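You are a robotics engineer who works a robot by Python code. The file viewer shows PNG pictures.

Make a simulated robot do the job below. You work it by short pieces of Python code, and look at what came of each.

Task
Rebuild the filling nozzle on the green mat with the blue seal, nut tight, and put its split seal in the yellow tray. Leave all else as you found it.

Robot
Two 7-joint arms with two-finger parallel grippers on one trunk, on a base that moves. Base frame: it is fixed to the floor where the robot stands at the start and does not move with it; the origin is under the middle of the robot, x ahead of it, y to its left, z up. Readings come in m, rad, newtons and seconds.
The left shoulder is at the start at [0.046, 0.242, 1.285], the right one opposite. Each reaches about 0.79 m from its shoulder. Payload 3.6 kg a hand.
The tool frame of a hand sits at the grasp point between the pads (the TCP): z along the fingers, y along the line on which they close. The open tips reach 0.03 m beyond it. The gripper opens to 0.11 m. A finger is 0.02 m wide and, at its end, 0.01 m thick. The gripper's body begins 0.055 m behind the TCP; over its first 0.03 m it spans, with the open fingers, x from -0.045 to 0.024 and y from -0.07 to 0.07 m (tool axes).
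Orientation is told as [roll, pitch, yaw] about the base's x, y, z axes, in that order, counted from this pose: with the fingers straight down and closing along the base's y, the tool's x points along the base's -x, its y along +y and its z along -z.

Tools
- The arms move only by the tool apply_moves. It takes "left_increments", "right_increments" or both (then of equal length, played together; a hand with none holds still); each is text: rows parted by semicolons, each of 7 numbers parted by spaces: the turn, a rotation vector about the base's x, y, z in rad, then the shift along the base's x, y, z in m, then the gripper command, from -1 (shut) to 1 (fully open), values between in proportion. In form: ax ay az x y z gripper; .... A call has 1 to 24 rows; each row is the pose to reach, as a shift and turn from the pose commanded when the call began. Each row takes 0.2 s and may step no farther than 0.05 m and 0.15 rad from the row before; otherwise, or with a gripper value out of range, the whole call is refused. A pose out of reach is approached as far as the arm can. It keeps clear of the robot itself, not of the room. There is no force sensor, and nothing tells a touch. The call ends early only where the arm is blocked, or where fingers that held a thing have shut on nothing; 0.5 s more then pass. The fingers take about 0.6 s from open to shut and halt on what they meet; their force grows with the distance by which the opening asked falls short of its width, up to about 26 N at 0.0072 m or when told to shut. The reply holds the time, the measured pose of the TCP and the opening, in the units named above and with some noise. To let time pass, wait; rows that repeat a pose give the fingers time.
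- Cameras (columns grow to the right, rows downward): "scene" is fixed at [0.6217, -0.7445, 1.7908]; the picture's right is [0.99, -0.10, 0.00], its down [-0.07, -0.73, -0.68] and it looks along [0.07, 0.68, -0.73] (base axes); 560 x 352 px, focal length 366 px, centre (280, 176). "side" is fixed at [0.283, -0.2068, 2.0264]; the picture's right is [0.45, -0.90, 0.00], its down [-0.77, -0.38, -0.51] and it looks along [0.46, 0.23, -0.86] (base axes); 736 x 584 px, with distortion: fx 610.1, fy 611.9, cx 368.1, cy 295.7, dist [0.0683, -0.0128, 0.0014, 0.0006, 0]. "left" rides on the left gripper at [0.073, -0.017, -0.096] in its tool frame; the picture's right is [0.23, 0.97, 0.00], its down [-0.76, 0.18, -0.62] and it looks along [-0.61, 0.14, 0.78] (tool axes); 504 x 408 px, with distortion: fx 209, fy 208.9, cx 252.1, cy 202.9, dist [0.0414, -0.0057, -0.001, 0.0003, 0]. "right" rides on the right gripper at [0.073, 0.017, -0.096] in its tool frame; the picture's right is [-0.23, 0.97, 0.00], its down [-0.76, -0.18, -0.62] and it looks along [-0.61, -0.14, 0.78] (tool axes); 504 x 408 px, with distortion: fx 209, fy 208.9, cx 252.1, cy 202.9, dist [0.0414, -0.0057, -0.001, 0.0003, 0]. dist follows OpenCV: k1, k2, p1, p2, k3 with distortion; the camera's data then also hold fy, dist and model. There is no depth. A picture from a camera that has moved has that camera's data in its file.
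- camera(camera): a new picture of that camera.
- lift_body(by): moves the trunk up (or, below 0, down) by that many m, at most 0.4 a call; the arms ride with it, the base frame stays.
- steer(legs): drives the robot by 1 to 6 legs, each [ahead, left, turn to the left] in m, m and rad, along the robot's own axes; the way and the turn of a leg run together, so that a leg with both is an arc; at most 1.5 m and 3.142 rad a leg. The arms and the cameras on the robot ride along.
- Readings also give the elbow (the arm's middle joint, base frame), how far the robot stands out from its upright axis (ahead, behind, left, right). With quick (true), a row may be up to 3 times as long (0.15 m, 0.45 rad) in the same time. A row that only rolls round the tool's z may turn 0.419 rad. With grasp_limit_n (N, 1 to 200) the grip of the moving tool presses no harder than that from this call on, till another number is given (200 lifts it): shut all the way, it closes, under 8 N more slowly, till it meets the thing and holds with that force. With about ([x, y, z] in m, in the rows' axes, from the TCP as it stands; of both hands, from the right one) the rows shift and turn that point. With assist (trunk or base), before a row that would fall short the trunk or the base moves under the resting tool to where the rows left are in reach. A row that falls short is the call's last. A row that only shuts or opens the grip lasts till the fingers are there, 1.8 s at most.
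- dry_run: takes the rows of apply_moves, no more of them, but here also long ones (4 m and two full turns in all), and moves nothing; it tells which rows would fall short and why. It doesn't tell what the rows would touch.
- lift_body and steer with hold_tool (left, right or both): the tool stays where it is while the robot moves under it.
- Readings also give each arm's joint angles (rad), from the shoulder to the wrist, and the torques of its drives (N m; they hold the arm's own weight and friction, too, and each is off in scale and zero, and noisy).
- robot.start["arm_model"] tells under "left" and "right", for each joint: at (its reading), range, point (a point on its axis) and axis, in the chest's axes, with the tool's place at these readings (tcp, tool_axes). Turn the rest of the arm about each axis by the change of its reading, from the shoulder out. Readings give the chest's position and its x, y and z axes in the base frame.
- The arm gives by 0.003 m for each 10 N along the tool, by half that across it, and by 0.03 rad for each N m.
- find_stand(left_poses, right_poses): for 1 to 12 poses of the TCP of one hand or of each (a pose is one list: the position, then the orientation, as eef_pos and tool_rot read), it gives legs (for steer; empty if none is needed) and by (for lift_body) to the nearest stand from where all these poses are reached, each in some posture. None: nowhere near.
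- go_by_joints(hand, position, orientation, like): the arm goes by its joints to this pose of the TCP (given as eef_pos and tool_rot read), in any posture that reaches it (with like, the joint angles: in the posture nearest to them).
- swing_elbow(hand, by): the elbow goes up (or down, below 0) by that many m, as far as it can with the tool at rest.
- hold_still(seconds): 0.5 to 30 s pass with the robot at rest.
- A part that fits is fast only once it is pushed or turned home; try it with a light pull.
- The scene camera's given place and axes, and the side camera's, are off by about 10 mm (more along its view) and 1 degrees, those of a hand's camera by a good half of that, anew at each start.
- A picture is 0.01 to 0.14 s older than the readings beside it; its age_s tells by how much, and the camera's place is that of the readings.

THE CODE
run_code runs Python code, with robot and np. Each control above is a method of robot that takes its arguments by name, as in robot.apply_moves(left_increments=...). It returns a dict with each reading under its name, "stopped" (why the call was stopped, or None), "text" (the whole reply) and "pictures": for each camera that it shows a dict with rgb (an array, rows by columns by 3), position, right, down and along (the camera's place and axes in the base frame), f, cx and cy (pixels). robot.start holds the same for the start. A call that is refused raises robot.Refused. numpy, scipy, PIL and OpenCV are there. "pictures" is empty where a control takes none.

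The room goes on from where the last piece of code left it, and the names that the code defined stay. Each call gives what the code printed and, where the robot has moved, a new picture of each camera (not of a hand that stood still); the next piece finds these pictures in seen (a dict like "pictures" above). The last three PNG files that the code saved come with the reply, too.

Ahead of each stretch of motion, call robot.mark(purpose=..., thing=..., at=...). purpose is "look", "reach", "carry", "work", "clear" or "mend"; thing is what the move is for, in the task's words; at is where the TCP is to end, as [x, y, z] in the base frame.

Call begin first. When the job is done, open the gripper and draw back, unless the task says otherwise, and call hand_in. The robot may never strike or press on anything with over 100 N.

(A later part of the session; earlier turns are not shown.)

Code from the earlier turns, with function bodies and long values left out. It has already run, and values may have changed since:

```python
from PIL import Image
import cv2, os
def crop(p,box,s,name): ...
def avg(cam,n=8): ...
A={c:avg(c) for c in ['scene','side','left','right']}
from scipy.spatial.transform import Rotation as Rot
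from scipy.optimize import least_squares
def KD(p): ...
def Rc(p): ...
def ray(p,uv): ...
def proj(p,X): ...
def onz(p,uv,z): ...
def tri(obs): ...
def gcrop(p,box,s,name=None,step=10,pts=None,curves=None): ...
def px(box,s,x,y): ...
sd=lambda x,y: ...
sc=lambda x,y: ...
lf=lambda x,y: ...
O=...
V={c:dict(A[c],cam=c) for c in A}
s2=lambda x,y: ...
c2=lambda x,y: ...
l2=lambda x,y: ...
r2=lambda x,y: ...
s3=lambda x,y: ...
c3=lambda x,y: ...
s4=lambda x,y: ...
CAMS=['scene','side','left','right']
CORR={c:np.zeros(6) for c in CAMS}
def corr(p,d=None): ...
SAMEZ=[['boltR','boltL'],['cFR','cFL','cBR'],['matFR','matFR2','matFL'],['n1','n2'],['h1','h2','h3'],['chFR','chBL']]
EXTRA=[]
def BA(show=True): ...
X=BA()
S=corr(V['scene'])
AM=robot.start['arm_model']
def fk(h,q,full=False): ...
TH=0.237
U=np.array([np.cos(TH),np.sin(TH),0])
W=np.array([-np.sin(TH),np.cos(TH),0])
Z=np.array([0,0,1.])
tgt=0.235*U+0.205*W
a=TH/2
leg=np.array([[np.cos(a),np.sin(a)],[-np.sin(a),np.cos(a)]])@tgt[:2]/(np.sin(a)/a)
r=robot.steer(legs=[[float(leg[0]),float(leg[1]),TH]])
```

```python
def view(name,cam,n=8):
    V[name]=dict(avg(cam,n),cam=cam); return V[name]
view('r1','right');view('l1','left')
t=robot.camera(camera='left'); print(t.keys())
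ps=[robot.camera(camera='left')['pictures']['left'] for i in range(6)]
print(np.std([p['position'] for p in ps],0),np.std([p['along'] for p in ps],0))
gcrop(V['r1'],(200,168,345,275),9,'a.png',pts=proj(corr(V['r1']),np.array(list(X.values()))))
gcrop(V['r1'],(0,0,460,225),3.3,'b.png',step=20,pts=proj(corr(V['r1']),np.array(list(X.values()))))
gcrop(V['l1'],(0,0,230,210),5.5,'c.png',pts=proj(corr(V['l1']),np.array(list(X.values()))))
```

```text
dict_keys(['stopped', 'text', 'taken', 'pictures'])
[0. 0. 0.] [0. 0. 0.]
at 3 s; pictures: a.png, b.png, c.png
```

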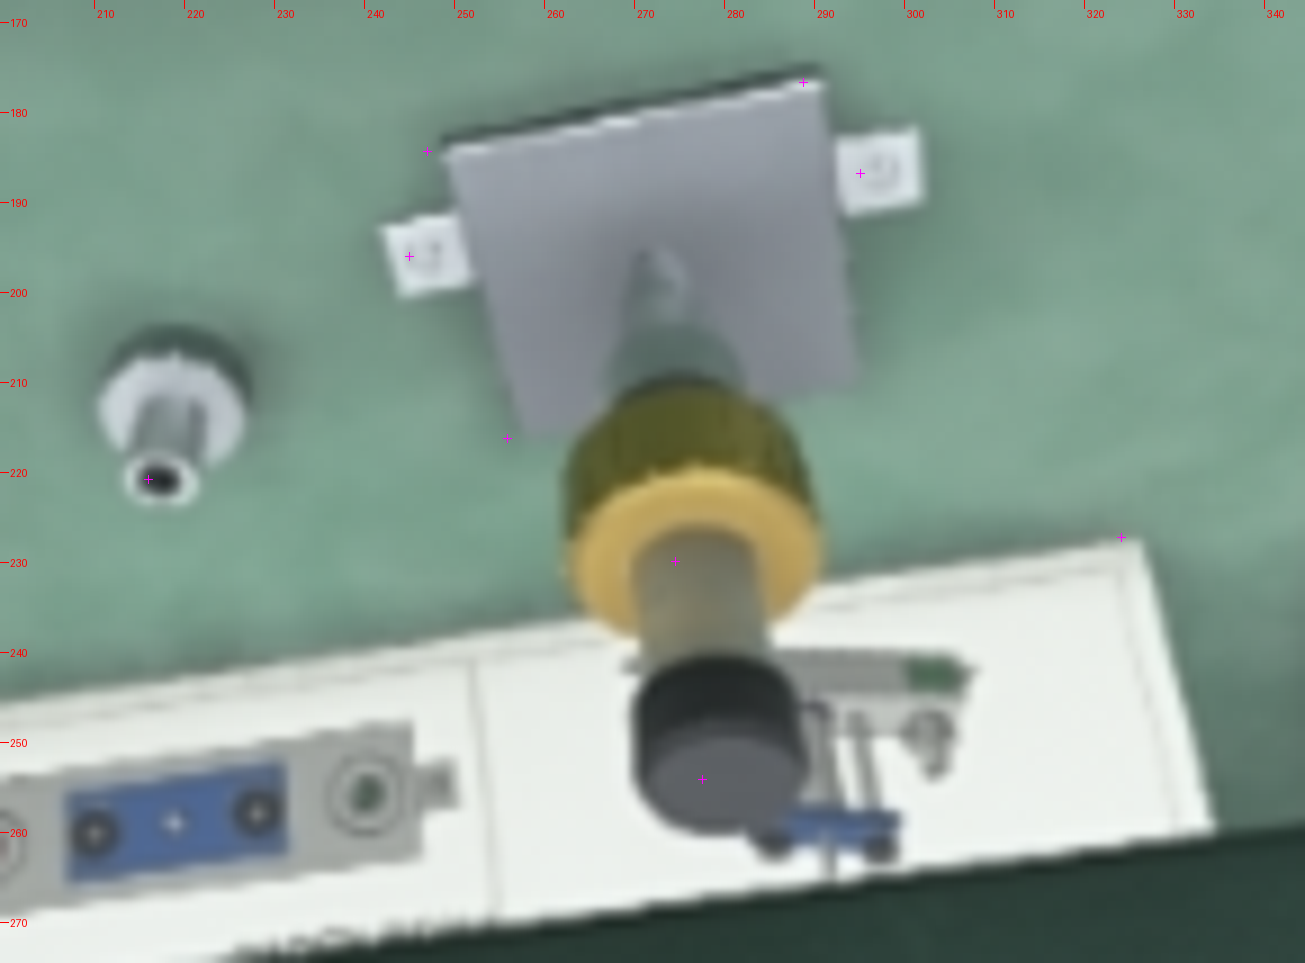

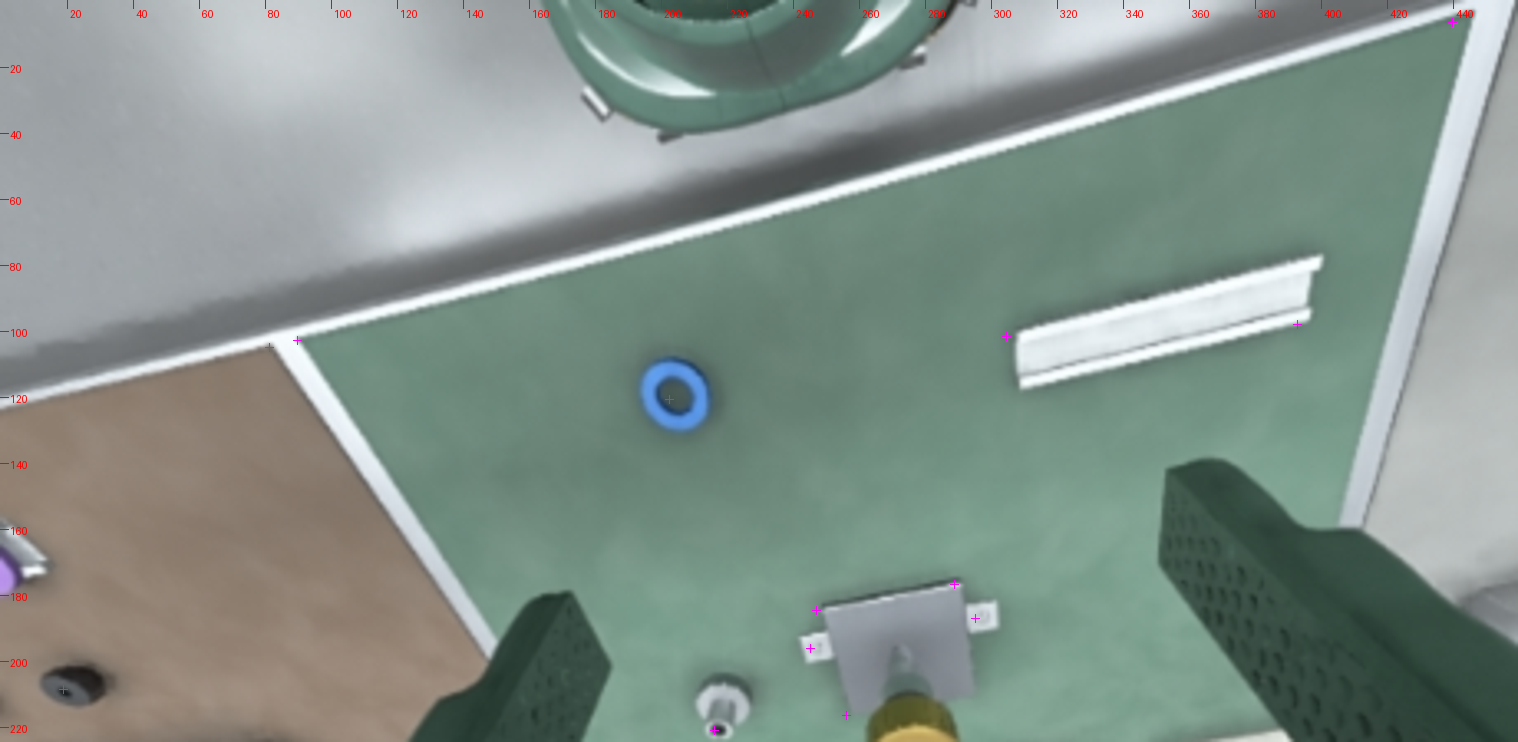

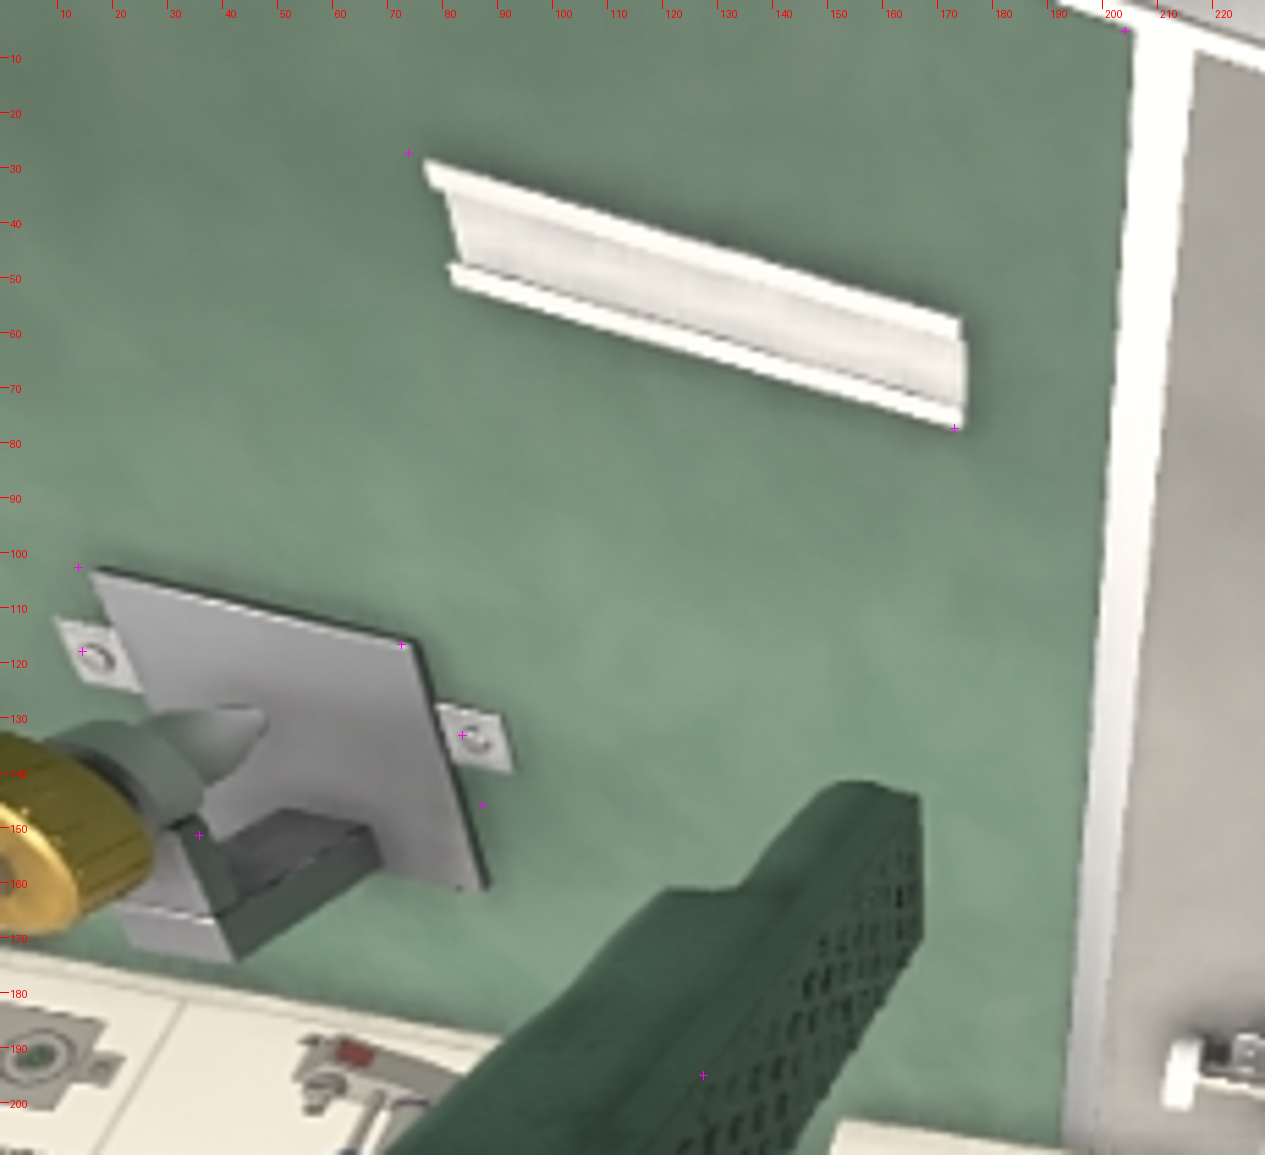

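```python
ra=lambda x,y:px((200,168),9,x,y); rb=lambda x,y:px((0,0),3.3,x,y); la=lambda x,y:px((0,0),5.5,x,y)
for k,uv in {'port':ra(160,481),'boltR':ra(426,257),'boltL':ra(881,173),'cFR':ra(444,150),'cFL':ra(824,80),'cBR':ra(524,443),'knob':ra(724,783),'nut':ra(695,561),'shBL':ra(1141,538),
 'seal':rb(675,397),'matFR':rb(303,339),'matFR2':rb(272,346),'matFL':rb(1474,10),'chFR':rb(1015,334),'chBL':rb(1311,320),'n1':rb(66,690)}.items(): O[k]['r1']=uv
for k,uv in {'boltR':la(95,659),'boltL':la(473,739),'cFR':la(88,568),'cFL':la(411,642),'matFL':la(1134,30),'chFR':la(422,158),'chBL':la(964,430)}.items(): O[k]['l1']=uv
O['cBL']={'l1':la(484,891),'r1':ra(862,386),'left':lf(1078,498)}
SAMEZ[1].append('cBL')
O['chFL']={'l1':la(962,319),'r1':rb(1323,256),'side':px((25,360),7,66,168),'left':px((140,125),6,1090,167)}
O['chBR']={'l1':la(452,284),'r1':rb(1020,390),'side':px((25,360),7,615,171),'left':px((140,125),6,692,242)}
SAMEZ[5]+=['chFL','chBR']
X=BA()
R0=np.diag([-1.,1,-1])
def Rt(rpy): return Rot.from_euler('xyz',rpy).as_matrix()@R0
ST=r
for h,v in [('left','l1'),('right','r1')]:
    V[v]['T']=np.array(ST[h+'_eef_pos']);V[v]['R']=Rt(ST[h+'_tool_rot'])
    V[h]['T']=np.array(robot.start[h+'_eef_pos']);V[h]['R']=Rt(robot.start[h+'_tool_rot'])
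    for w in (v,h):
        print(h,(V[w]['position']-V[w]['T'])@V[w]['R'],'\n',V[w]['R'].T@Rc(V[w]))
    F=np.array([[x,y,z] for x in(-.01,.01) for y in(-.055,.055) for z in(.03,0,-.03)])
    gcrop(V[v],(40,120,480,340),3.4,h+'.png',step=20,pts=proj(corr(V[v]),V[v]['T']+F@V[v]['R'].T))
```

```text
scene [-0.0115 -0.0016 -0.0032  0.0033  0.0044 -0.0111] +- [0.0028 0.0031 0.0038 0.0048 0.0045 0.0054]
side [ 0.001   0.0004  0.0062 -0.0002  0.0022 -0.0026] +- [0.0038 0.0032 0.0024 0.0042 0.0043 0.0043]
left [-0.0117 -0.0004 -0.0075  0.0049 -0.0004 -0.0092] +- [0.0035 0.0025 0.0022 0.0028 0.0025 0.0041]
right [-0.0009  0.0109 -0.0074 -0.0047 -0.0012  0.0034] +- [0.0031 0.0025 0.0019 0.0028 0.0026 0.0042]
port [0.7276 0.2851 0.913 ] [0.0042 0.0035 0.0044] {'scene': 0.1, 'side': 0.1, 'left': 0.1, 'right': 0.2, 'r1': 0.3}
boltR [0.6794 0.3558 0.8738] [0.0041 0.0034 0.0043] {'scene': 0.2, 'side': 0.2, 'left': 0.3, 'r1': 0.0, 'l1': 0.5}
boltL [0.6485 0.4753 0.8739] [0.0039 0.0033 0.0043] {'scene': 0.9, 'side': 0.4, 'left': 0.2, 'r1': 0.1, 'l1': 0.1}
cFR [0.6432 0.3598 0.8754] [0.0039 0.0033 0.0043] {'scene': 0.3, 'side': 0.3, 'left': 0.5, 'r1': 0.1, 'l1': 0.3}
cFL [0.6194 0.4556 0.8751] [0.0038 0.0032 0.0043] {'scene': 0.7, 'side': 0.4, 'left': 0.9, 'r1': 0.2, 'l1': 0.7}
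cBR [0.7444 0.3854 0.8754] [0.0043 0.0035 0.0043] {'scene': 0.1, 'side': 0.2, 'left': 0.2, 'r1': 0.4}
knob [0.6644 0.4159 1.0605] [0.0038 0.0033 0.0042] {'scene': 0.1, 'side': 0.1, 'r1': 0.1}
nut [0.6643 0.4159 1.0022] [0.0038 0.0033 0.0043] {'scene': 0.4, 'side': 0.1, 'r1': 0.1}
seal [0.4999 0.2728 0.8762] [0.0037 0.0031 0.0044] {'scene': 0.3, 'side': 0.1, 'left': 0.2, 'r1': 0.2}
chFR [0.462  0.4615 0.8748] [0.0035 0.0029 0.0043] {'scene': 0.3, 'side': 0.8, 'left': 0.5, 'right': 1.4, 'r1': 0.1, 'l1': 0.2}
chBL [0.4535 0.6168 0.8755] [0.0034 0.0028 0.0044] {'scene': 0.6, 'side': 0.3, 'left': 0.4, 'r1': 0.2, 'l1': 0.2}
n1 [ 0.7235 -0.1892  0.8864] [0.0046 0.0041 0.0044] {'scene': 0.2, 'side': 0.1, 'right': 0.3, 'r1': 0.1}
n2 [ 0.7476 -0.2869  0.8864] [0.0048 0.0043 0.0044] {'scene': 0.2, 'side': 0.2, 'right': 0.4}
h1 [ 0.6355 -0.2529  0.889 ] [0.0045 0.004  0.0044] {'scene': 0.2, 'side': 0.2, 'right': 0.1}
h2 [ 0.6466 -0.2976  0.8891] [0.0046 0.0041 0.0044] {'scene': 0.1, 'side': 0.2, 'right': 0.3}
h3 [ 0.6575 -0.3421  0.889 ] [0.0046 0.0043 0.0044] {'scene': 0.2, 'side': 0.1}
pist [ 0.8547 -0.4669  1.0027] [0.0051 0.0047 0.0047] {'scene': 0.2, 'side': 0.1}
pring [ 0.6186 -0.1866  0.8834] [0.0044 0.0039 0.0045] {'scene': 0.2, 'side': 0.2, 'right': 0.1}
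inport [ 0.8262 -0.1037  0.9301] [0.0047 0.0041 0.0045] {'scene': 0.2, 'side': 0.2, 'left': 0.1}
red [ 0.8247 -0.0169  0.9029] [0.0047 0.0041 0.005 ] {'scene': 0.2, 'side': 0.1}
matFR [0.4809 0.0686 0.8654] [0.0038 0.0033 0.0043] {'scene': 0.8, 'side': 0.5, 'left': 0.3, 'right': 0.6, 'r1': 0.6}
matFR2 [0.4852 0.0516 0.8656] [0.0038 0.0033 0.0043] {'scene': 0.5, 'side': 0.6, 'left': 0.3, 'right': 0.1, 'r1': 0.1}
matFL [0.3366 0.6344 0.866 ] [0.0031 0.0026 0.0043] {'scene': 0.5, 'left': 0.4, 'r1': 0.5, 'l1': 0.6}
shBR [0.8798 0.166  0.8762] [0.0049 0.0042 0.0053] {'scene': 0.2, 'side': 0.1}
shBL [0.7823 0.5777 0.8729] [0.0044 0.0037 0.0047] {'scene': 0.5, 'side': 0.3, 'left': 0.3, 'r1': 0.1}
shTR [1.0287 0.2028 1.1332] [0.005  0.0043 0.0049] {'scene': 0.1, 'side': 0.1}
trayFL [0.8621 0.0732 0.8924] [0.0048 0.0041 0.0051] {'scene': 0.3, 'side': 0.2}
trayBL [0.9526 0.0954 0.8956] [0.0051 0.0043 0.0052] {'scene': 0.2, 'side': 0.1}
trayFR [ 0.8877 -0.0398  0.8959] [0.005  0.0042 0.0052] {'scene': 0.6, 'side': 0.4}
cBL [0.7197 0.4811 0.8754] [0.0042 0.0034 0.0044] {'left': 0.2, 'r1': 0.5, 'l1': 0.2}
chFL [0.4243 0.6089 0.8754] [0.0033 0.0028 0.0044] {'side': 0.2, 'left': 0.0, 'r1': 0.1, 'l1': 0.2}
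chBR [0.4905 0.4697 0.8755] [0.0035 0.0029 0.0043] {'side': 0.4, 'left': 0.1, 'r1': 0.2, 'l1': 0.2}
left [ 0.0729 -0.0141 -0.0968] 
 [[ 0.2265 -0.7623 -0.6063]
 [ 0.974   0.178   0.1401]
 [ 0.0011 -0.6223  0.7828]]
left [ 0.0725 -0.0153 -0.0964] 
 [[ 0.2263 -0.7627 -0.6059]
 [ 0.9741  0.1779  0.1399]
 [ 0.0011 -0.6219  0.7831]]
right [ 0.0733  0.0171 -0.0965] 
 [[-0.2259 -0.762  -0.6069]
 [ 0.9741 -0.1754 -0.1424]
 [ 0.0021 -0.6234  0.7819]]
right [ 0.0735  0.0152 -0.0957] 
 [[-0.2279 -0.7613 -0.607 ]
 [ 0.9737 -0.1776 -0.1429]
 [ 0.001  -0.6236  0.7818]]
at 3 s; pictures: left.png, right.png
```

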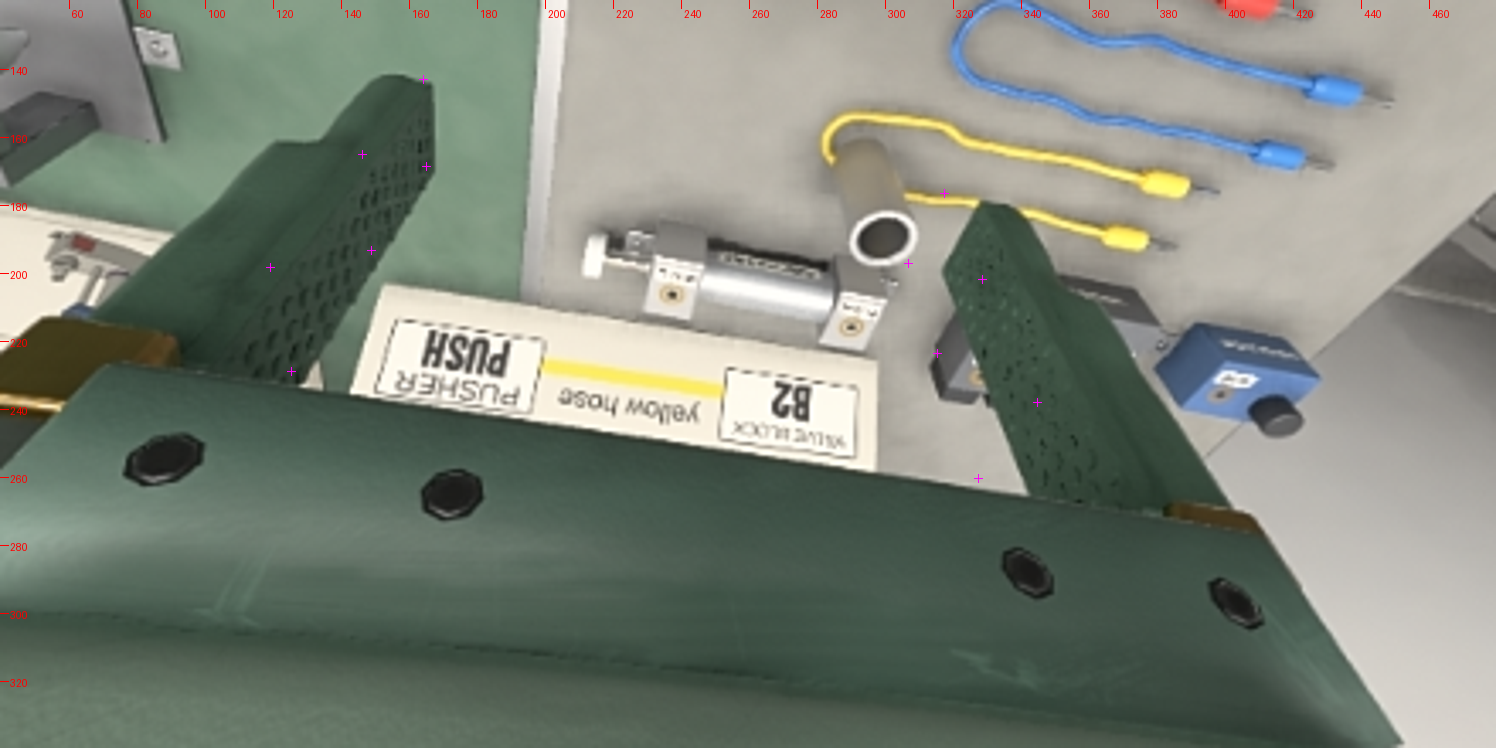

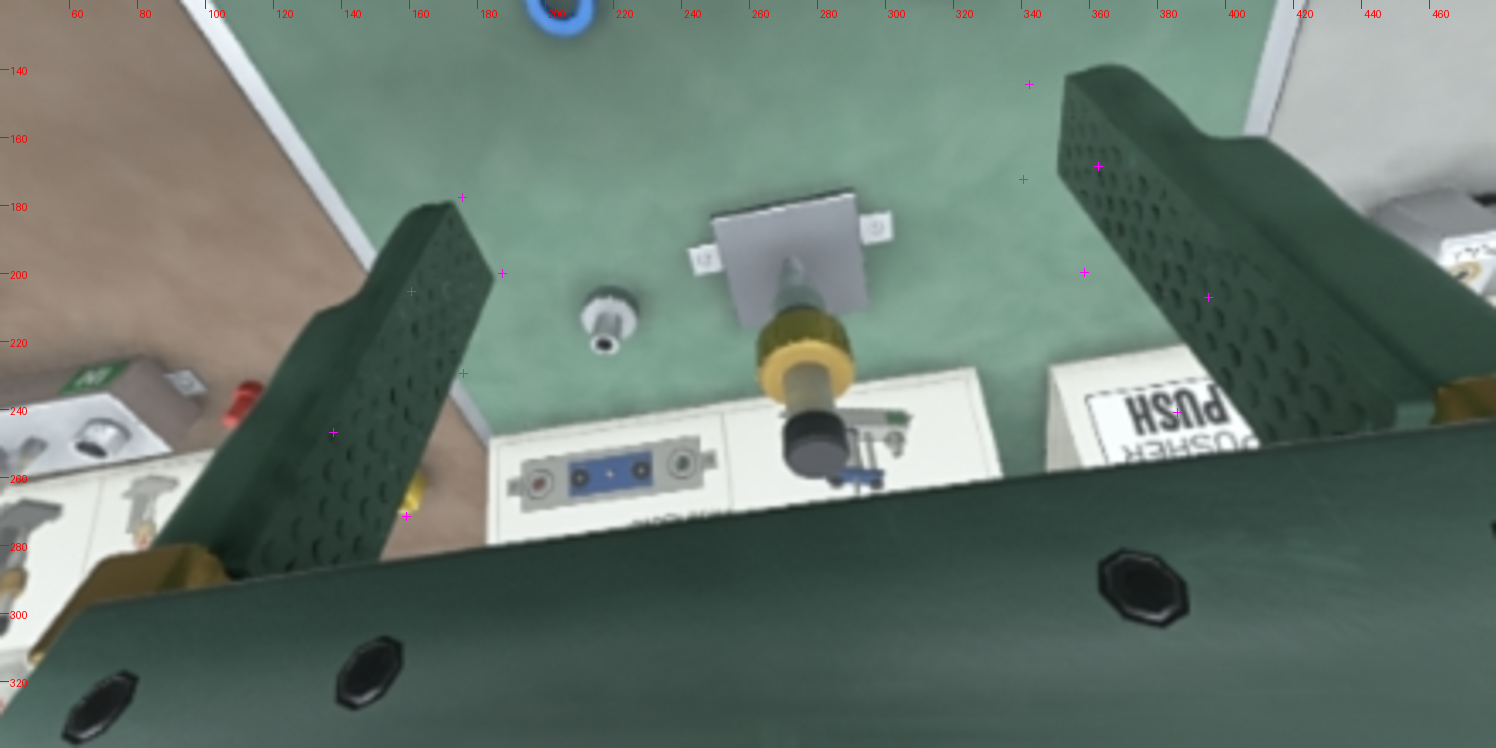

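```python
for a,b in [('left','right'),('l1','r1')]:
    print(np.linalg.norm(V[a]['position']-V[b]['position']),np.linalg.norm(V[a]['T']-V[b]['T']),V[a]['position'],V[b]['position'],Rot.from_matrix(Rc(V[a]).T@Rc(V[b])).as_rotvec(), (V[b]['position']-V[a]['position'])@Rc(V[a]))
print(ST['pictures']['left']['position'],seen['left']['position'],ST['pictures']['right']['position'])
print(ST['left_eef_pos'],ST['left_tool_rot'],ST['left_joint angles'])
def montage(ims,name,cols=None):
    cols=cols or len(ims); w=max(i.width for i in ims);h=max(i.height for i in ims)
    M=Image.new('RGB',(w*cols,h*((len(ims)+cols-1)//cols)))
    for k,i in enumerate(ims): M.paste(i,((k%cols)*w,(k//cols)*h))
    M.save(name)
montage([gcrop(V['l1'],(135,132,185,182),12),gcrop(V['l1'],(305,170,355,220),12),gcrop(V['r1'],(145,170,195,220),12),gcrop(V['r1'],(340,132,390,182),12)],'a.png',2)
SCR={}
for v,L in [('l1',[(87,254),(172,264),(342,287),(403,296)]),('r1',[(68,327),(148,317),(375,292)])]:
    g=V[v]['rgb'][:,:,1].astype(float)-V[v]['rgb'][:,:,0]
    for u,w in L:
        sub=g[w-15:w+16,u-18:u+19]; bg=np.median(np.r_[sub[0],sub[-1]]); m=(sub<bg*0.5)
        ys,xs=np.nonzero(m); SCR[v,u]=(xs.mean()+u-18,ys.mean()+w-15); print(v,SCR[v,u],m.sum())
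```

```text
0.35217640466107325 0.3822239265142882 [0.2597 0.4045 1.3152] [0.2083 0.057  1.2901] [-0.0016 -0.2865  0.3602] [-0.3266 -0.1169 -0.0608]
0.35010268493686236 0.381107202765836 [0.334  0.7109 1.3155] [0.3706 0.3636 1.2907] [ 0.0004 -0.2875  0.3596] [-0.3254 -0.1147 -0.0594]
Traceback (most recent call last):
  File "code12", line 4, in <module>
    print(ST['pictures']['left']['position'],seen['left']['position'],ST['pictures']['right']['position'])
          ~~~~~~~~~~~~~~^^^^^^^^
KeyError: 'left'
at 3 s; pictures: none, as the robot has not moved
```

```python
print(seen['left']['position'],seen['right']['position'])
print(ST['left_eef_pos'],ST['left_tool_rot'],ST['left_joint angles'])
def montage(ims,name,cols=None):
    cols=cols or len(ims); w=max(i.width for i in ims);h=max(i.height for i in ims)
    M=Image.new('RGB',(w*cols,h*((len(ims)+cols-1)//cols)))
    for k,i in enumerate(ims): M.paste(i,((k%cols)*w,(k//cols)*h))
    M.save(name)
montage([gcrop(V['l1'],(135,132,185,182),12),gcrop(V['l1'],(305,170,355,220),12),gcrop(V['r1'],(145,170,195,220),12),gcrop(V['r1'],(340,132,390,182),12)],'a.png',2)
SCR={}
for v,L in [('l1',[(87,254),(172,264),(342,287),(403,296)]),('r1',[(68,327),(148,317),(375,292)])]:
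    g=V[v]['rgb'][:,:,1].astype(float)-V[v]['rgb'][:,:,0]
    for u,w in L:
        sub=g[w-15:w+16,u-18:u+19]; bg=np.median(np.r_[sub[0],sub[-1]]); m=(sub<bg*0.5)
        ys,xs=np.nonzero(m); SCR[v,u]=(xs.mean()+u-18,ys.mean()+w-15); print(v,SCR[v,u],m.sum())
```

```text
[0.334  0.7109 1.3155] [0.3706 0.3636 1.2907]
[0.4011, 0.7425, 1.2186] [0.001, 0.001, 0.248] [1.326, 1.466, -0.796, 2.065, 2.861, -2.632, 1.719]
l1 (np.float64(87.84297520661157), np.float64(254.93801652892563)) 242
l1 (np.float64(172.55721393034827), np.float64(265.2636815920398)) 201
l1 (np.float64(341.7655172413793), np.float64(288.19310344827585)) 145
l1 (np.float64(407.4970760233918), np.float64(293.5263157894737)) 171
r1 (np.float64(68.04471544715447), np.float64(327.1016260162602)) 246
r1 (np.float64(148.15415019762847), np.float64(317.6679841897233)) 253
r1 (np.float64(375.6547619047619), np.float64(292.65714285714284)) 420
at 3 s; pictures: a.png
```

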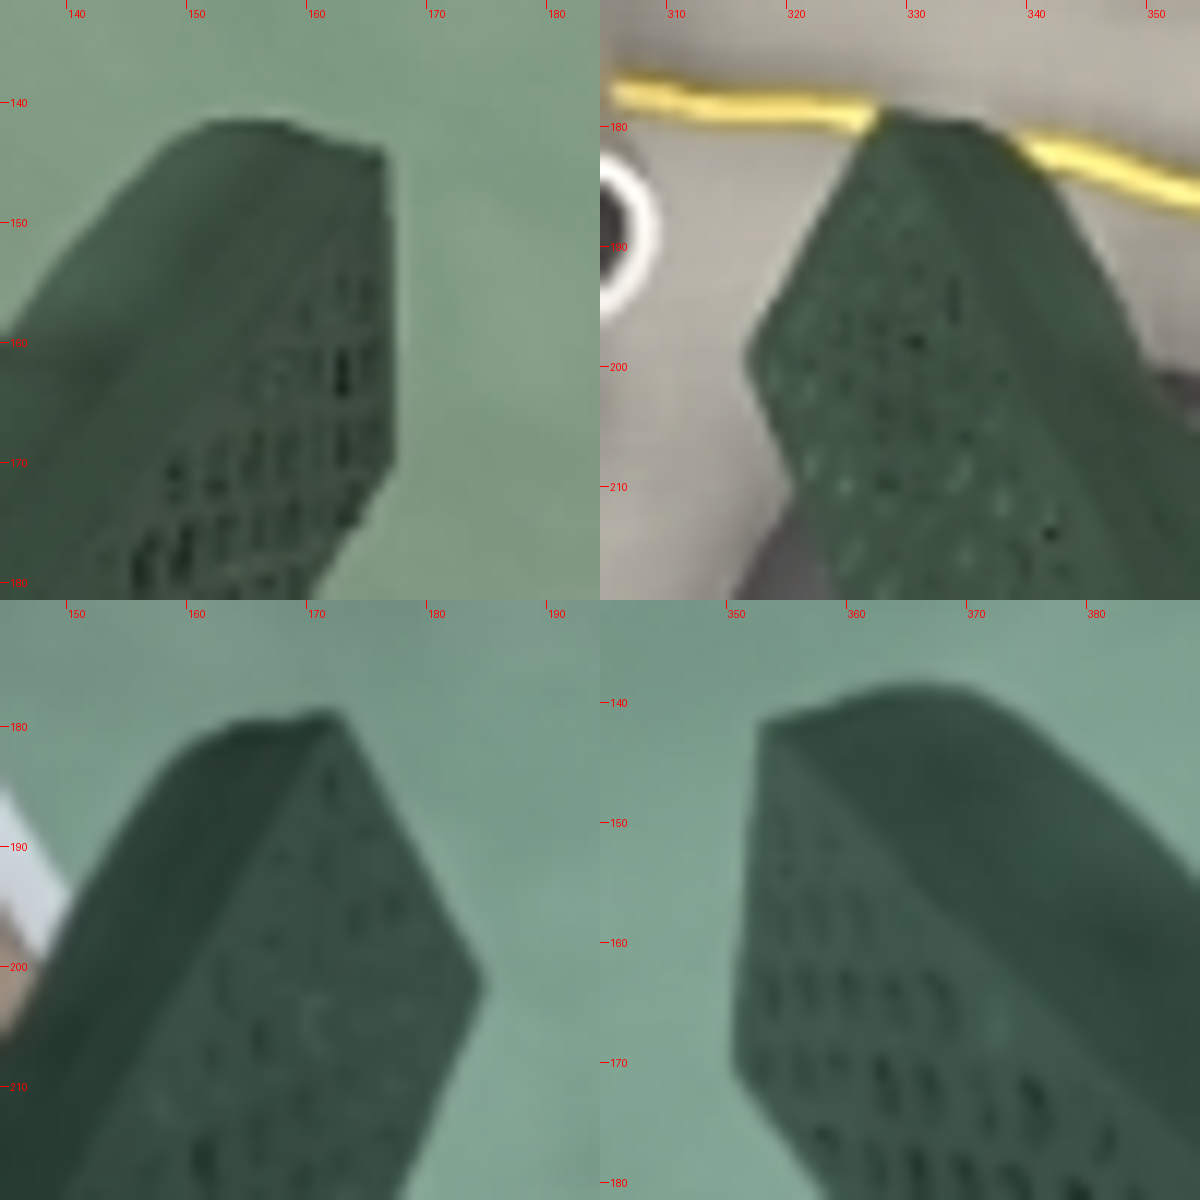

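```python
def orth(M):
    u,s,v=np.linalg.svd(M); return u@v
MR={'right':orth(np.array([[-0.2267,-0.762,-0.6065],[0.974,-0.1772,-0.1413],[0,-0.6228,0.7824]]))}
MR['left']=np.diag([1,-1,1.])@MR['right']@np.diag([-1,1,1.])
MP={'right':np.array([.073,.017,-.096]),'left':np.array([.073,-.017,-.096])}
def implied(p,h):
    R=Rc(p)@MR[h].T; return p['position']-R@MP[h],R
def mixR(Rs): return orth(np.mean(Rs,0))
for v in ['left','right','l1','r1']:
    T,R=implied(V[v],V[v]['cam']); print(v,T-V[v]['T'],Rot.from_matrix(R@V[v]['R'].T).as_rotvec())
    V[v]['T']=(T+V[v]['T'])/2; V[v]['R']=mixR([R,V[v]['R']]); V[v]['dv']=np.zeros(6)
rv=lambda w:cv2.Rodrigues(np.array(w,float))[0]
def mk(p,pos,R):
    q=dict(p);q['position']=pos;q['right'],q['down'],q['along']=R.T;return q
def toolcam(h,d=None,p=None):
    if d is None:d=CORR[h]
    return mk(p or V[h],MP[h]+MR[h]@d[3:],MR[h]@rv(d[:3]))
def corr(p,d=None,dv=None):
    c=p['cam']
    if d is None: d=CORR[c]
    if c in MR:
        if dv is None: dv=p['dv']
        R=rv(dv[:3])@p['R'];T=p['T']+dv[3:]
        return mk(p,T+R@(MP[c]+MR[c]@d[3:]),R@MR[c]@rv(d[:3]))
    R=Rc(p); return mk(p,p['position']+R@d[3:],R@rv(d[:3]))
# tool-fixed observations: (hand, function of G, pixel)
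G={'wx':.01,'dg':0.,'zt':.03,'s1x':.024,'s1y':.02,'s1z':-.065,'s2y':.04}
GP={'wx':(.01,.001),'dg':(0,.0007),'zt':(.03,.003),'s1x':(.024,.003),'s1y':(.02,.02),'s1z':(-.065,.02),'s2y':(.04,.02)}
def tip(sx,sy,op=.11): return lambda g:[sx*g['wx'],sy*(op/2+g['dg']),g['zt']]
TO=[('left',tip(1,-1),px((135,132),12,387,147)),('left',tip(-1,-1),px((135,132),12,398,470)),
('left',tip(1,1),px((305,170),12,283,103)),('left',tip(-1,1),px((305,170),12,141,358)),
('right',tip(1,-1),px((145,170),12,340,104)),('right',tip(-1,-1),px((145,170),12,489,385)),
('right',tip(1,1),px((340,132),12,159,120)),('right',tip(-1,1),px((340,132),12,130,470)),
('left',lambda g:[g['s1x'],-g['s1y'],g['s1z']],SCR['l1',172]),('left',lambda g:[g['s1x'],g['s1y'],g['s1z']],SCR['l1',342]),
('left',lambda g:[g['s1x'],-g['s2y'],g['s1z']],SCR['l1',87]),('left',lambda g:[g['s1x'],g['s2y'],g['s1z']],px((40,120),3.4,1236,603)),
('right',lambda g:[g['s1x'],-g['s1y'],g['s1z']],SCR['r1',148]),('right',lambda g:[g['s1x'],g['s1y'],g['s1z']],SCR['r1',375]),('right',lambda g:[g['s1x'],-g['s2y'],g['s1z']],SCR['r1',68])]
EXTRA=[lambda C,X,g,cams:(X['knob'][:2]-X['nut'][:2])/0.0007]
def BA(show=('knob','nut','seal','matFR','boltL','boltR')):
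    names=list(O); X0=[tri([(corr(V[v]),uv) for v,uv in O[k].items()])[0] for k in names]
    hv=[v for v in V if V[v]['cam'] in MR and (any(v in o for o in O.values()) or V[v].get('use'))]; gk=list(G)
    n1=24+6*len(hv); n2=n1+len(gk)
    KS={v:[k for k in names if v in O[k]] for v in hv+['scene','side']}
    def res(x,det=False):
        C={c:x[6*i:6*i+6] for i,c in enumerate(CAMS)}; DV=dict(zip(hv,x[24:n1].reshape(-1,6))); g=dict(zip(gk,x[n1:n2])); X=dict(zip(names,x[n2:].reshape(-1,3)))
        r=[];D={};cams={}
        for v,ks in KS.items():
            cams[v]=corr(V[v],C[V[v]['cam']],DV.get(v))
            if not ks: continue
            e=proj(cams[v],np.array([X[k] for k in ks]))-np.array([O[k][v] for k in ks])
            r.append(e.ravel()/0.4)
            if det:
                for k,ee in zip(ks,e): D.setdefault(k,{})[v]=round(float(np.linalg.norm(ee)),1)
        for h in MR:
            e=proj(toolcam(h,C[h]),np.array([f(g) for a,f,uv in TO if a==h]))-np.array([uv for a,f,uv in TO if a==h]); r.append(e.ravel()/.4); D[h]=np.linalg.norm(e,axis=1).round(1)
        r.append([(g[k]-GP[k][0])/GP[k][1] for k in gk])
        for v in hv: r.append(DV[v]/np.array([.0008]*3+[.0006]*3))
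        for c in CAMS:
            s=1 if c in('scene','side') else .5
            r.append(C[c][:3]/(0.012*s));r.append(C[c][3:]/(np.array([.007,.007,.012])*s))
        for gg in SAMEZ:
            z=np.array([X[k][2] for k in gg]); r.append((z-z.mean())/0.0005)
        for f in EXTRA: r.append(f(C,X,g,cams))
        return (C,X,D,DV,g) if det else np.concatenate(r)
    s=least_squares(res,np.r_[np.concatenate([CORR[c] for c in CAMS]+[V[v]['dv'] for v in hv]),[G[k] for k in gk],np.ravel(X0)],loss='soft_l1',f_scale=2,x_scale=.001,max_nfev=25)
    C,X,D,DV,g=res(s.x,True); CORR.update(C);G.update(g)
    for v in hv: V[v]['dv']=DV[v]
    cov=np.sqrt(np.diag(np.linalg.inv(s.jac.T@s.jac)))
    for i,c in enumerate(CAMS): print(c,C[c],'+-',cov[6*i:6*i+6],D.get(c,''))
    print({k:(round(float(g[k]),4),round(float(cov[n1+i]),4)) for i,k in enumerate(gk)})
    for v in hv: print(v,DV[v])
    for i,k in enumerate(names):
        if k in show or max(D[k].values())>1.1: print(k,X[k],cov[n2+3*i:n2+3+3*i],D[k])
    return X
X=BA()
```

```text
left [0.0004 0.0016 0.0003] [-0.0015  0.0009 -0.0004]
right [-0.0005 -0.002  -0.0002] [-0.0011 -0.0007 -0.0013]
l1 [-0.0006  0.0027  0.0008] [-0.0014 -0.     -0.0001]
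r1 [-0.0002 -0.0001  0.0006] [-0.0019 -0.0008  0.0008]
scene [-0.0131 -0.0008  0.0008  0.0042  0.0081 -0.0062] +- [0.0027 0.003  0.003  0.0038 0.0038 0.0041] 
side [-0.001   0.0013  0.0093  0.002   0.003   0.0056] +- [0.0036 0.0028 0.0016 0.0035 0.0042 0.0034] 
left [-0.0091 -0.001  -0.0038  0.0025  0.0001 -0.0038] +- [0.003  0.0015 0.0011 0.0002 0.0014 0.0023] [0.1 0.4 0.3 0.1 0.1 0.  0.1 0.3]
right [ 0.004   0.0078 -0.0064 -0.0061 -0.0001  0.0104] +- [0.003  0.0013 0.0011 0.0002 0.0014 0.0022] [0.2 0.1 0.2 0.3 0.3 0.2 0.7]
{'wx': (0.0098, 0.0002), 'dg': (0.0003, 0.0007), 'zt': (0.0279, 0.0023), 's1x': (0.0235, 0.0006), 's1y': (0.0248, 0.0004), 's1z': (-0.0657, 0.0024), 's2y': (0.0452, 0.0007)}
left [-0.0004  0.0001  0.0004 -0.     -0.0003 -0.0004]
right [ 0.0007 -0.0001  0.0003 -0.0002  0.0004  0.0007]
r1 [-0.0003  0.0001 -0.0003 -0.0001 -0.0002 -0.0003]
l1 [ 0.0001 -0.0002 -0.      0.0003  0.0002  0.0002]
boltR [0.6823 0.353  0.8674] [0.0019 0.0008 0.0029] {'left': 0.3, 'r1': 0.1, 'l1': 0.6, 'scene': 0.2, 'side': 0.2}
boltL [0.6519 0.4726 0.8674] [0.0018 0.0008 0.0029] {'left': 0.1, 'r1': 0.1, 'l1': 0.2, 'scene': 1.0, 'side': 0.3}
knob [0.6676 0.4129 1.0543] [0.0018 0.0009 0.0029] {'r1': 0.1, 'scene': 0.1, 'side': 0.1}
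nut [0.6675 0.4129 0.9959] [0.0018 0.0009 0.003 ] {'r1': 0.1, 'scene': 0.4, 'side': 0.1}
seal [0.5026 0.2703 0.8708] [0.0016 0.0007 0.003 ] {'left': 0.2, 'r1': 0.1, 'scene': 0.3, 'side': 0.1}
matFR [0.4828 0.0666 0.8603] [0.0016 0.0009 0.0028] {'left': 0.4, 'right': 0.4, 'r1': 0.5, 'scene': 0.7, 'side': 0.6}
at 3 s; pictures: none, as the robot has not moved
```

```python
def circ(c,r,z=None,n=48,R=np.eye(3)):
    a=np.linspace(0,2*np.pi,n+1); c=np.array([c[0],c[1],c[2] if z is None else z])
    return c+np.c_[r*np.cos(a),r*np.sin(a),0*a]@R.T
N=X['knob'][:2].copy()
def over(v,circs,s,m=12,name=None,box=None):
    p=corr(V[v]); cs=[proj(p,c) for c in circs]; al=np.vstack(cs)
    if box is None: box=(int(al[:,0].min()-m),int(al[:,1].min()-m),int(al[:,0].max()+m),int(al[:,1].max()+m))
    return gcrop(V[v],box,s,name,curves=cs)
CS=[circ(N,.016,1.0543),circ(N,.016,1.0363),circ(N,.013,.996),circ(N,.027,.996),circ(N,.027,.968)]
montage([over('r1',CS,9),over('side',CS,10),over('scene',CS,13)],'a.png')
CMD={h:{'T':V[v]['T']+V[v]['dv'][3:],'R':rv(V[v]['dv'][:3])@V[v]['R'],'g':1.} for h,v in[('left','l1'),('right','r1')]}
for h in CMD: print(h,CMD[h]['T'],Rot.from_matrix(CMD[h]['R']@R0).as_euler('xyz'))
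LOG=[]
gv=lambda op:float(np.clip(op/.055-1,-1,1))
def RY(yaw,tilt=0,roll=0): return Rt([roll,-tilt,yaw])
def rows(h,poses):
    c=CMD[h]
    return ';'.join(' '.join('%.5f'%x for x in [*Rot.from_matrix(R@c['R'].T).as_rotvec(),*(np.array(T)-c['T']),g]) for T,R,g in poses)
def path(h,wps,v=.035,w=.12,n=None,blend=.03):
    # wps: (T,R,g); None keeps the last; corners are rounded, speed eases in and out
    c=CMD[h];L=[(c['T'],c['R'],c['g'])]
    for T,R,g in wps: L.append((L[-1][0] if T is None else np.array(T,float),L[-1][1] if R is None else R,L[-1][2] if g is None else g))
    ang=[Rot.from_matrix(b[1]@a[1].T).as_rotvec() for a,b in zip(L,L[1:])]
    d=np.array([max(np.linalg.norm(b[0]-a[0])/v,np.linalg.norm(q)/w,1e-3) for a,b,q in zip(L,L[1:],ang)]); s=np.r_[0,np.cumsum(d)]
    if n is None: n=int(np.ceil(s[-1]+1.2))
    sp=np.ones(n)
    if n>2: sp[0]=.5;sp[-1]=.35
    ts=np.cumsum(sp)/sp.sum()*s[-1]; PT=np.array([l[0] for l in L]); out=[]
    for t in ts:
        i=min(np.searchsorted(s,t,'right')-1,len(d)-1); f=min((t-s[i])/d[i],1)
        b=max(min(blend/v,t,s[-1]-t),0); tt=t+np.linspace(-b,b,9)
        T=np.array([np.interp(tt,s,PT[:,k]).mean() for k in range(3)])
        out.append((T,rv(ang[i]*f)@L[i][1],L[i][2]+f*(L[i+1][2]-L[i][2])))
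    return out
def dry(**k): print(robot.dry_run(**{h+'_increments':rows(h,p) for h,p in k.items()})['text'])
def status(r,hs):
    for h in hs:
        c=CMD[h];dT=np.array(r[h+'_eef_pos'])-c['T'];dR=Rot.from_matrix(Rt(r[h+'_tool_rot'])@c['R'].T).as_rotvec()
        print(h,'t',r['clock'],'cmd',c['T'],'dT mm',(dT*1000).round(1),'dR',dR.round(3),'rot',r[h+'_tool_rot'],'op',r[h+'_opening'],'\n  q',r[h+'_joint angles'],'tau',r[h+'_joint torques'],'chest',r['chest position'])
def play(left=None,right=None,quiet=False,**kw):
    global ST
    k={h:p for h,p in(('left',left),('right',right)) if p}
    n=max(len(p) for p in k.values()); k={h:p+[p[-1]]*(n-len(p)) for h,p in k.items()}
    r=robot.apply_moves(**{h+'_increments':rows(h,p) for h,p in k.items()},**kw); ST=r
    for h,p in k.items(): CMD[h]={'T':np.array(p[-1][0]),'R':p[-1][1],'g':p[-1][2]}
    LOG.append(({h:dict(CMD[h]) for h in CMD},{a:b for a,b in r.items() if a!='pictures'}))
    if r['stopped']: print('STOPPED',r['stopped'],r['text']); raise RuntimeError('stopped')
    extra=[l for l in r['text'].split('\n') if l.split(':')[0] not in r]
    if extra: print(extra)
    if not quiet: status(r,k)
    return r
def hview(name,h,n=6):
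    p=view(name,h,n); T,R=implied(p,h)
    p['T']=(T+np.array(ST[h+'_eef_pos']))/2; p['R']=mixR([R,Rt(ST[h+'_tool_rot'])]); p['dv']=np.zeros(6); p['cmd']=dict(CMD[h]); p['op']=ST[h+'_opening']; p['st']=LOG[-1][1]
    print(name,'implied-cmd',((T-CMD[h]['T'])*1000).round(1),Rot.from_matrix(R@CMD[h]['R'].T).as_rotvec())
    return p
for yaw in (0.24,-0.3):
    dry(left=[(np.r_[N,1.13],RY(yaw),0),(np.r_[N,1.06],RY(yaw),0),(np.r_[N,1.24],RY(yaw),0),(0.62*U+0.52*W+1.2*Z,RY(yaw),0)])
```

```text
left [0.4011 0.7441 1.2192] [0.0004 0.0009 0.2479]
right [0.4454 0.3645 1.194 ] [-0.0003  0.002   0.2441]
every row is in reach
every row is in reach
at 3 s; pictures: scene, side, a.png
```

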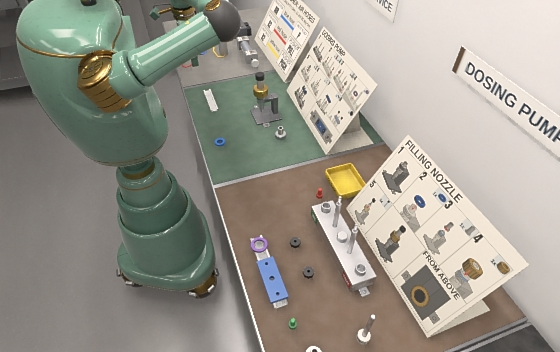

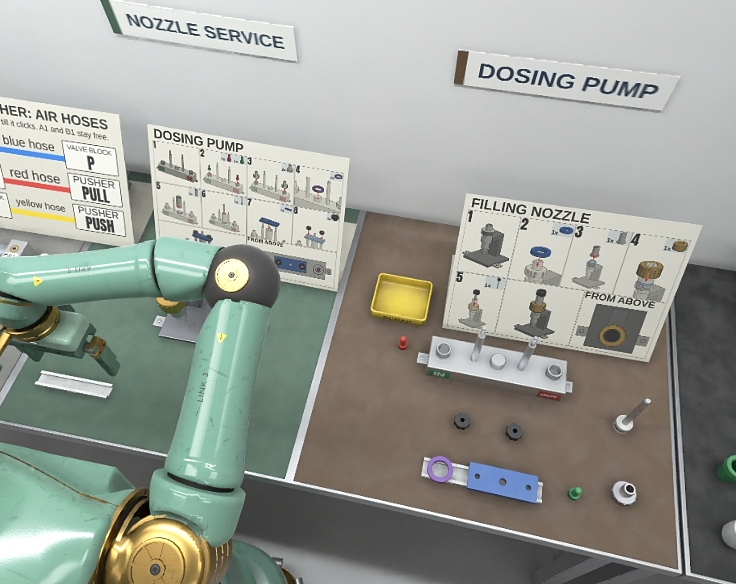

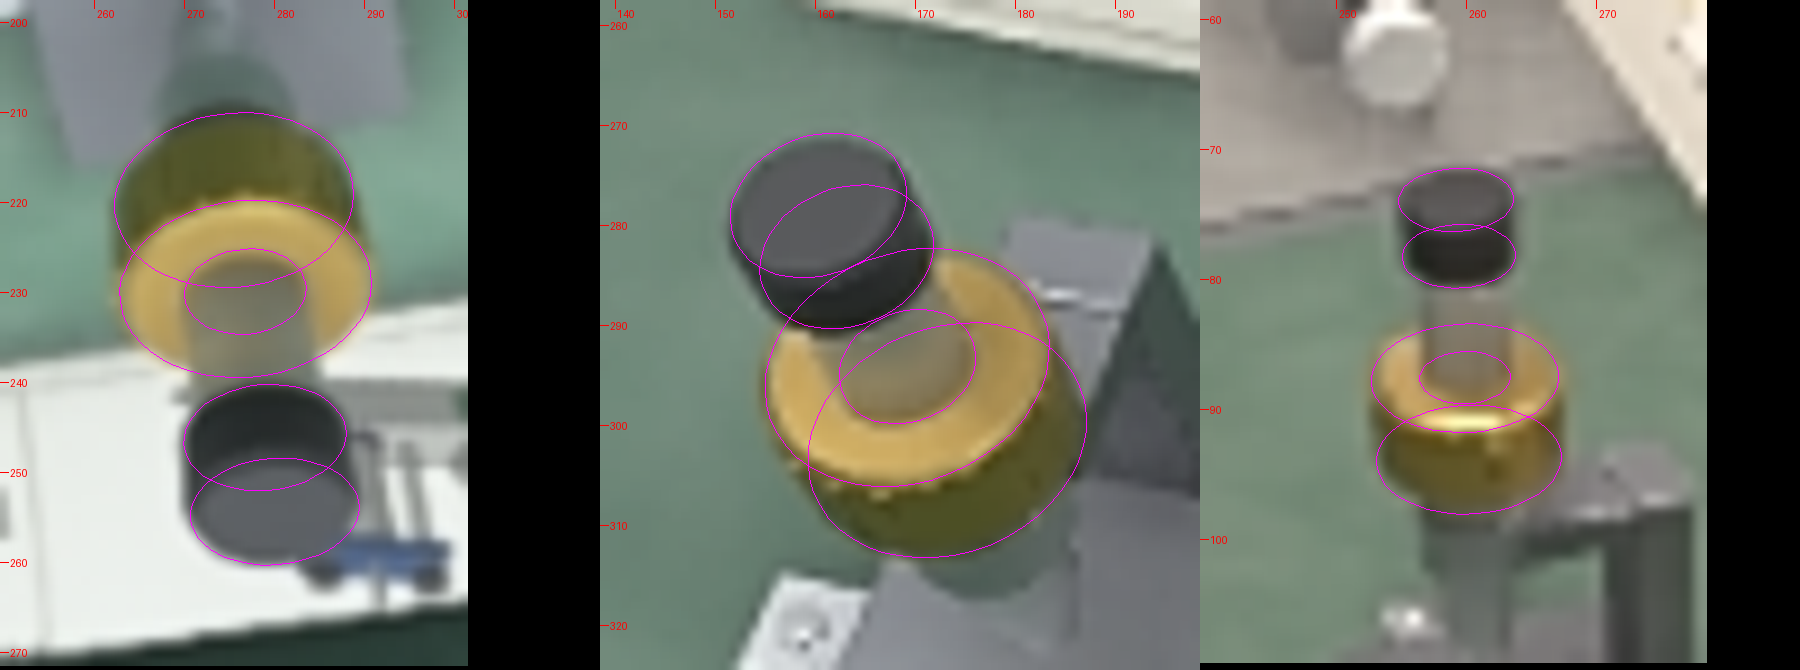

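```python
YL=-0.3
robot.mark(purpose='reach',thing="filling nozzle's needle",at=[float(N[0]),float(N[1]),1.062])
p=path('left',[(np.r_[N+[-.02,.025],1.15],RY(YL),gv(.06)),(np.r_[N,1.105],None,None)],v=.042)
print(len(p))
play(left=p)
hview('l2','left')
over('l2',CS,8,m=40,name='a.png')
```

```text
13
left t 6.2 cmd [0.6676 0.4129 1.105 ] dT mm [-0.2 -0.9 -0.2] dR [-0.     0.002 -0.003] rot [-0.001, 0.002, -0.303] op 0.0598 
  q [1.414, 0.171, -1.183, 1.34, 2.129, -2.34, 1.403] tau [11.39, -0.46, 4.68, 1.98, -0.16, 0.23, -0.14] chest [0.2065, 0.2618, 1.2873]
l2 implied-cmd [-0.5  2.5 -1.3] [ 0.0003  0.0019 -0.0002]
at 6 s; pictures: scene, left, side, a.png
```

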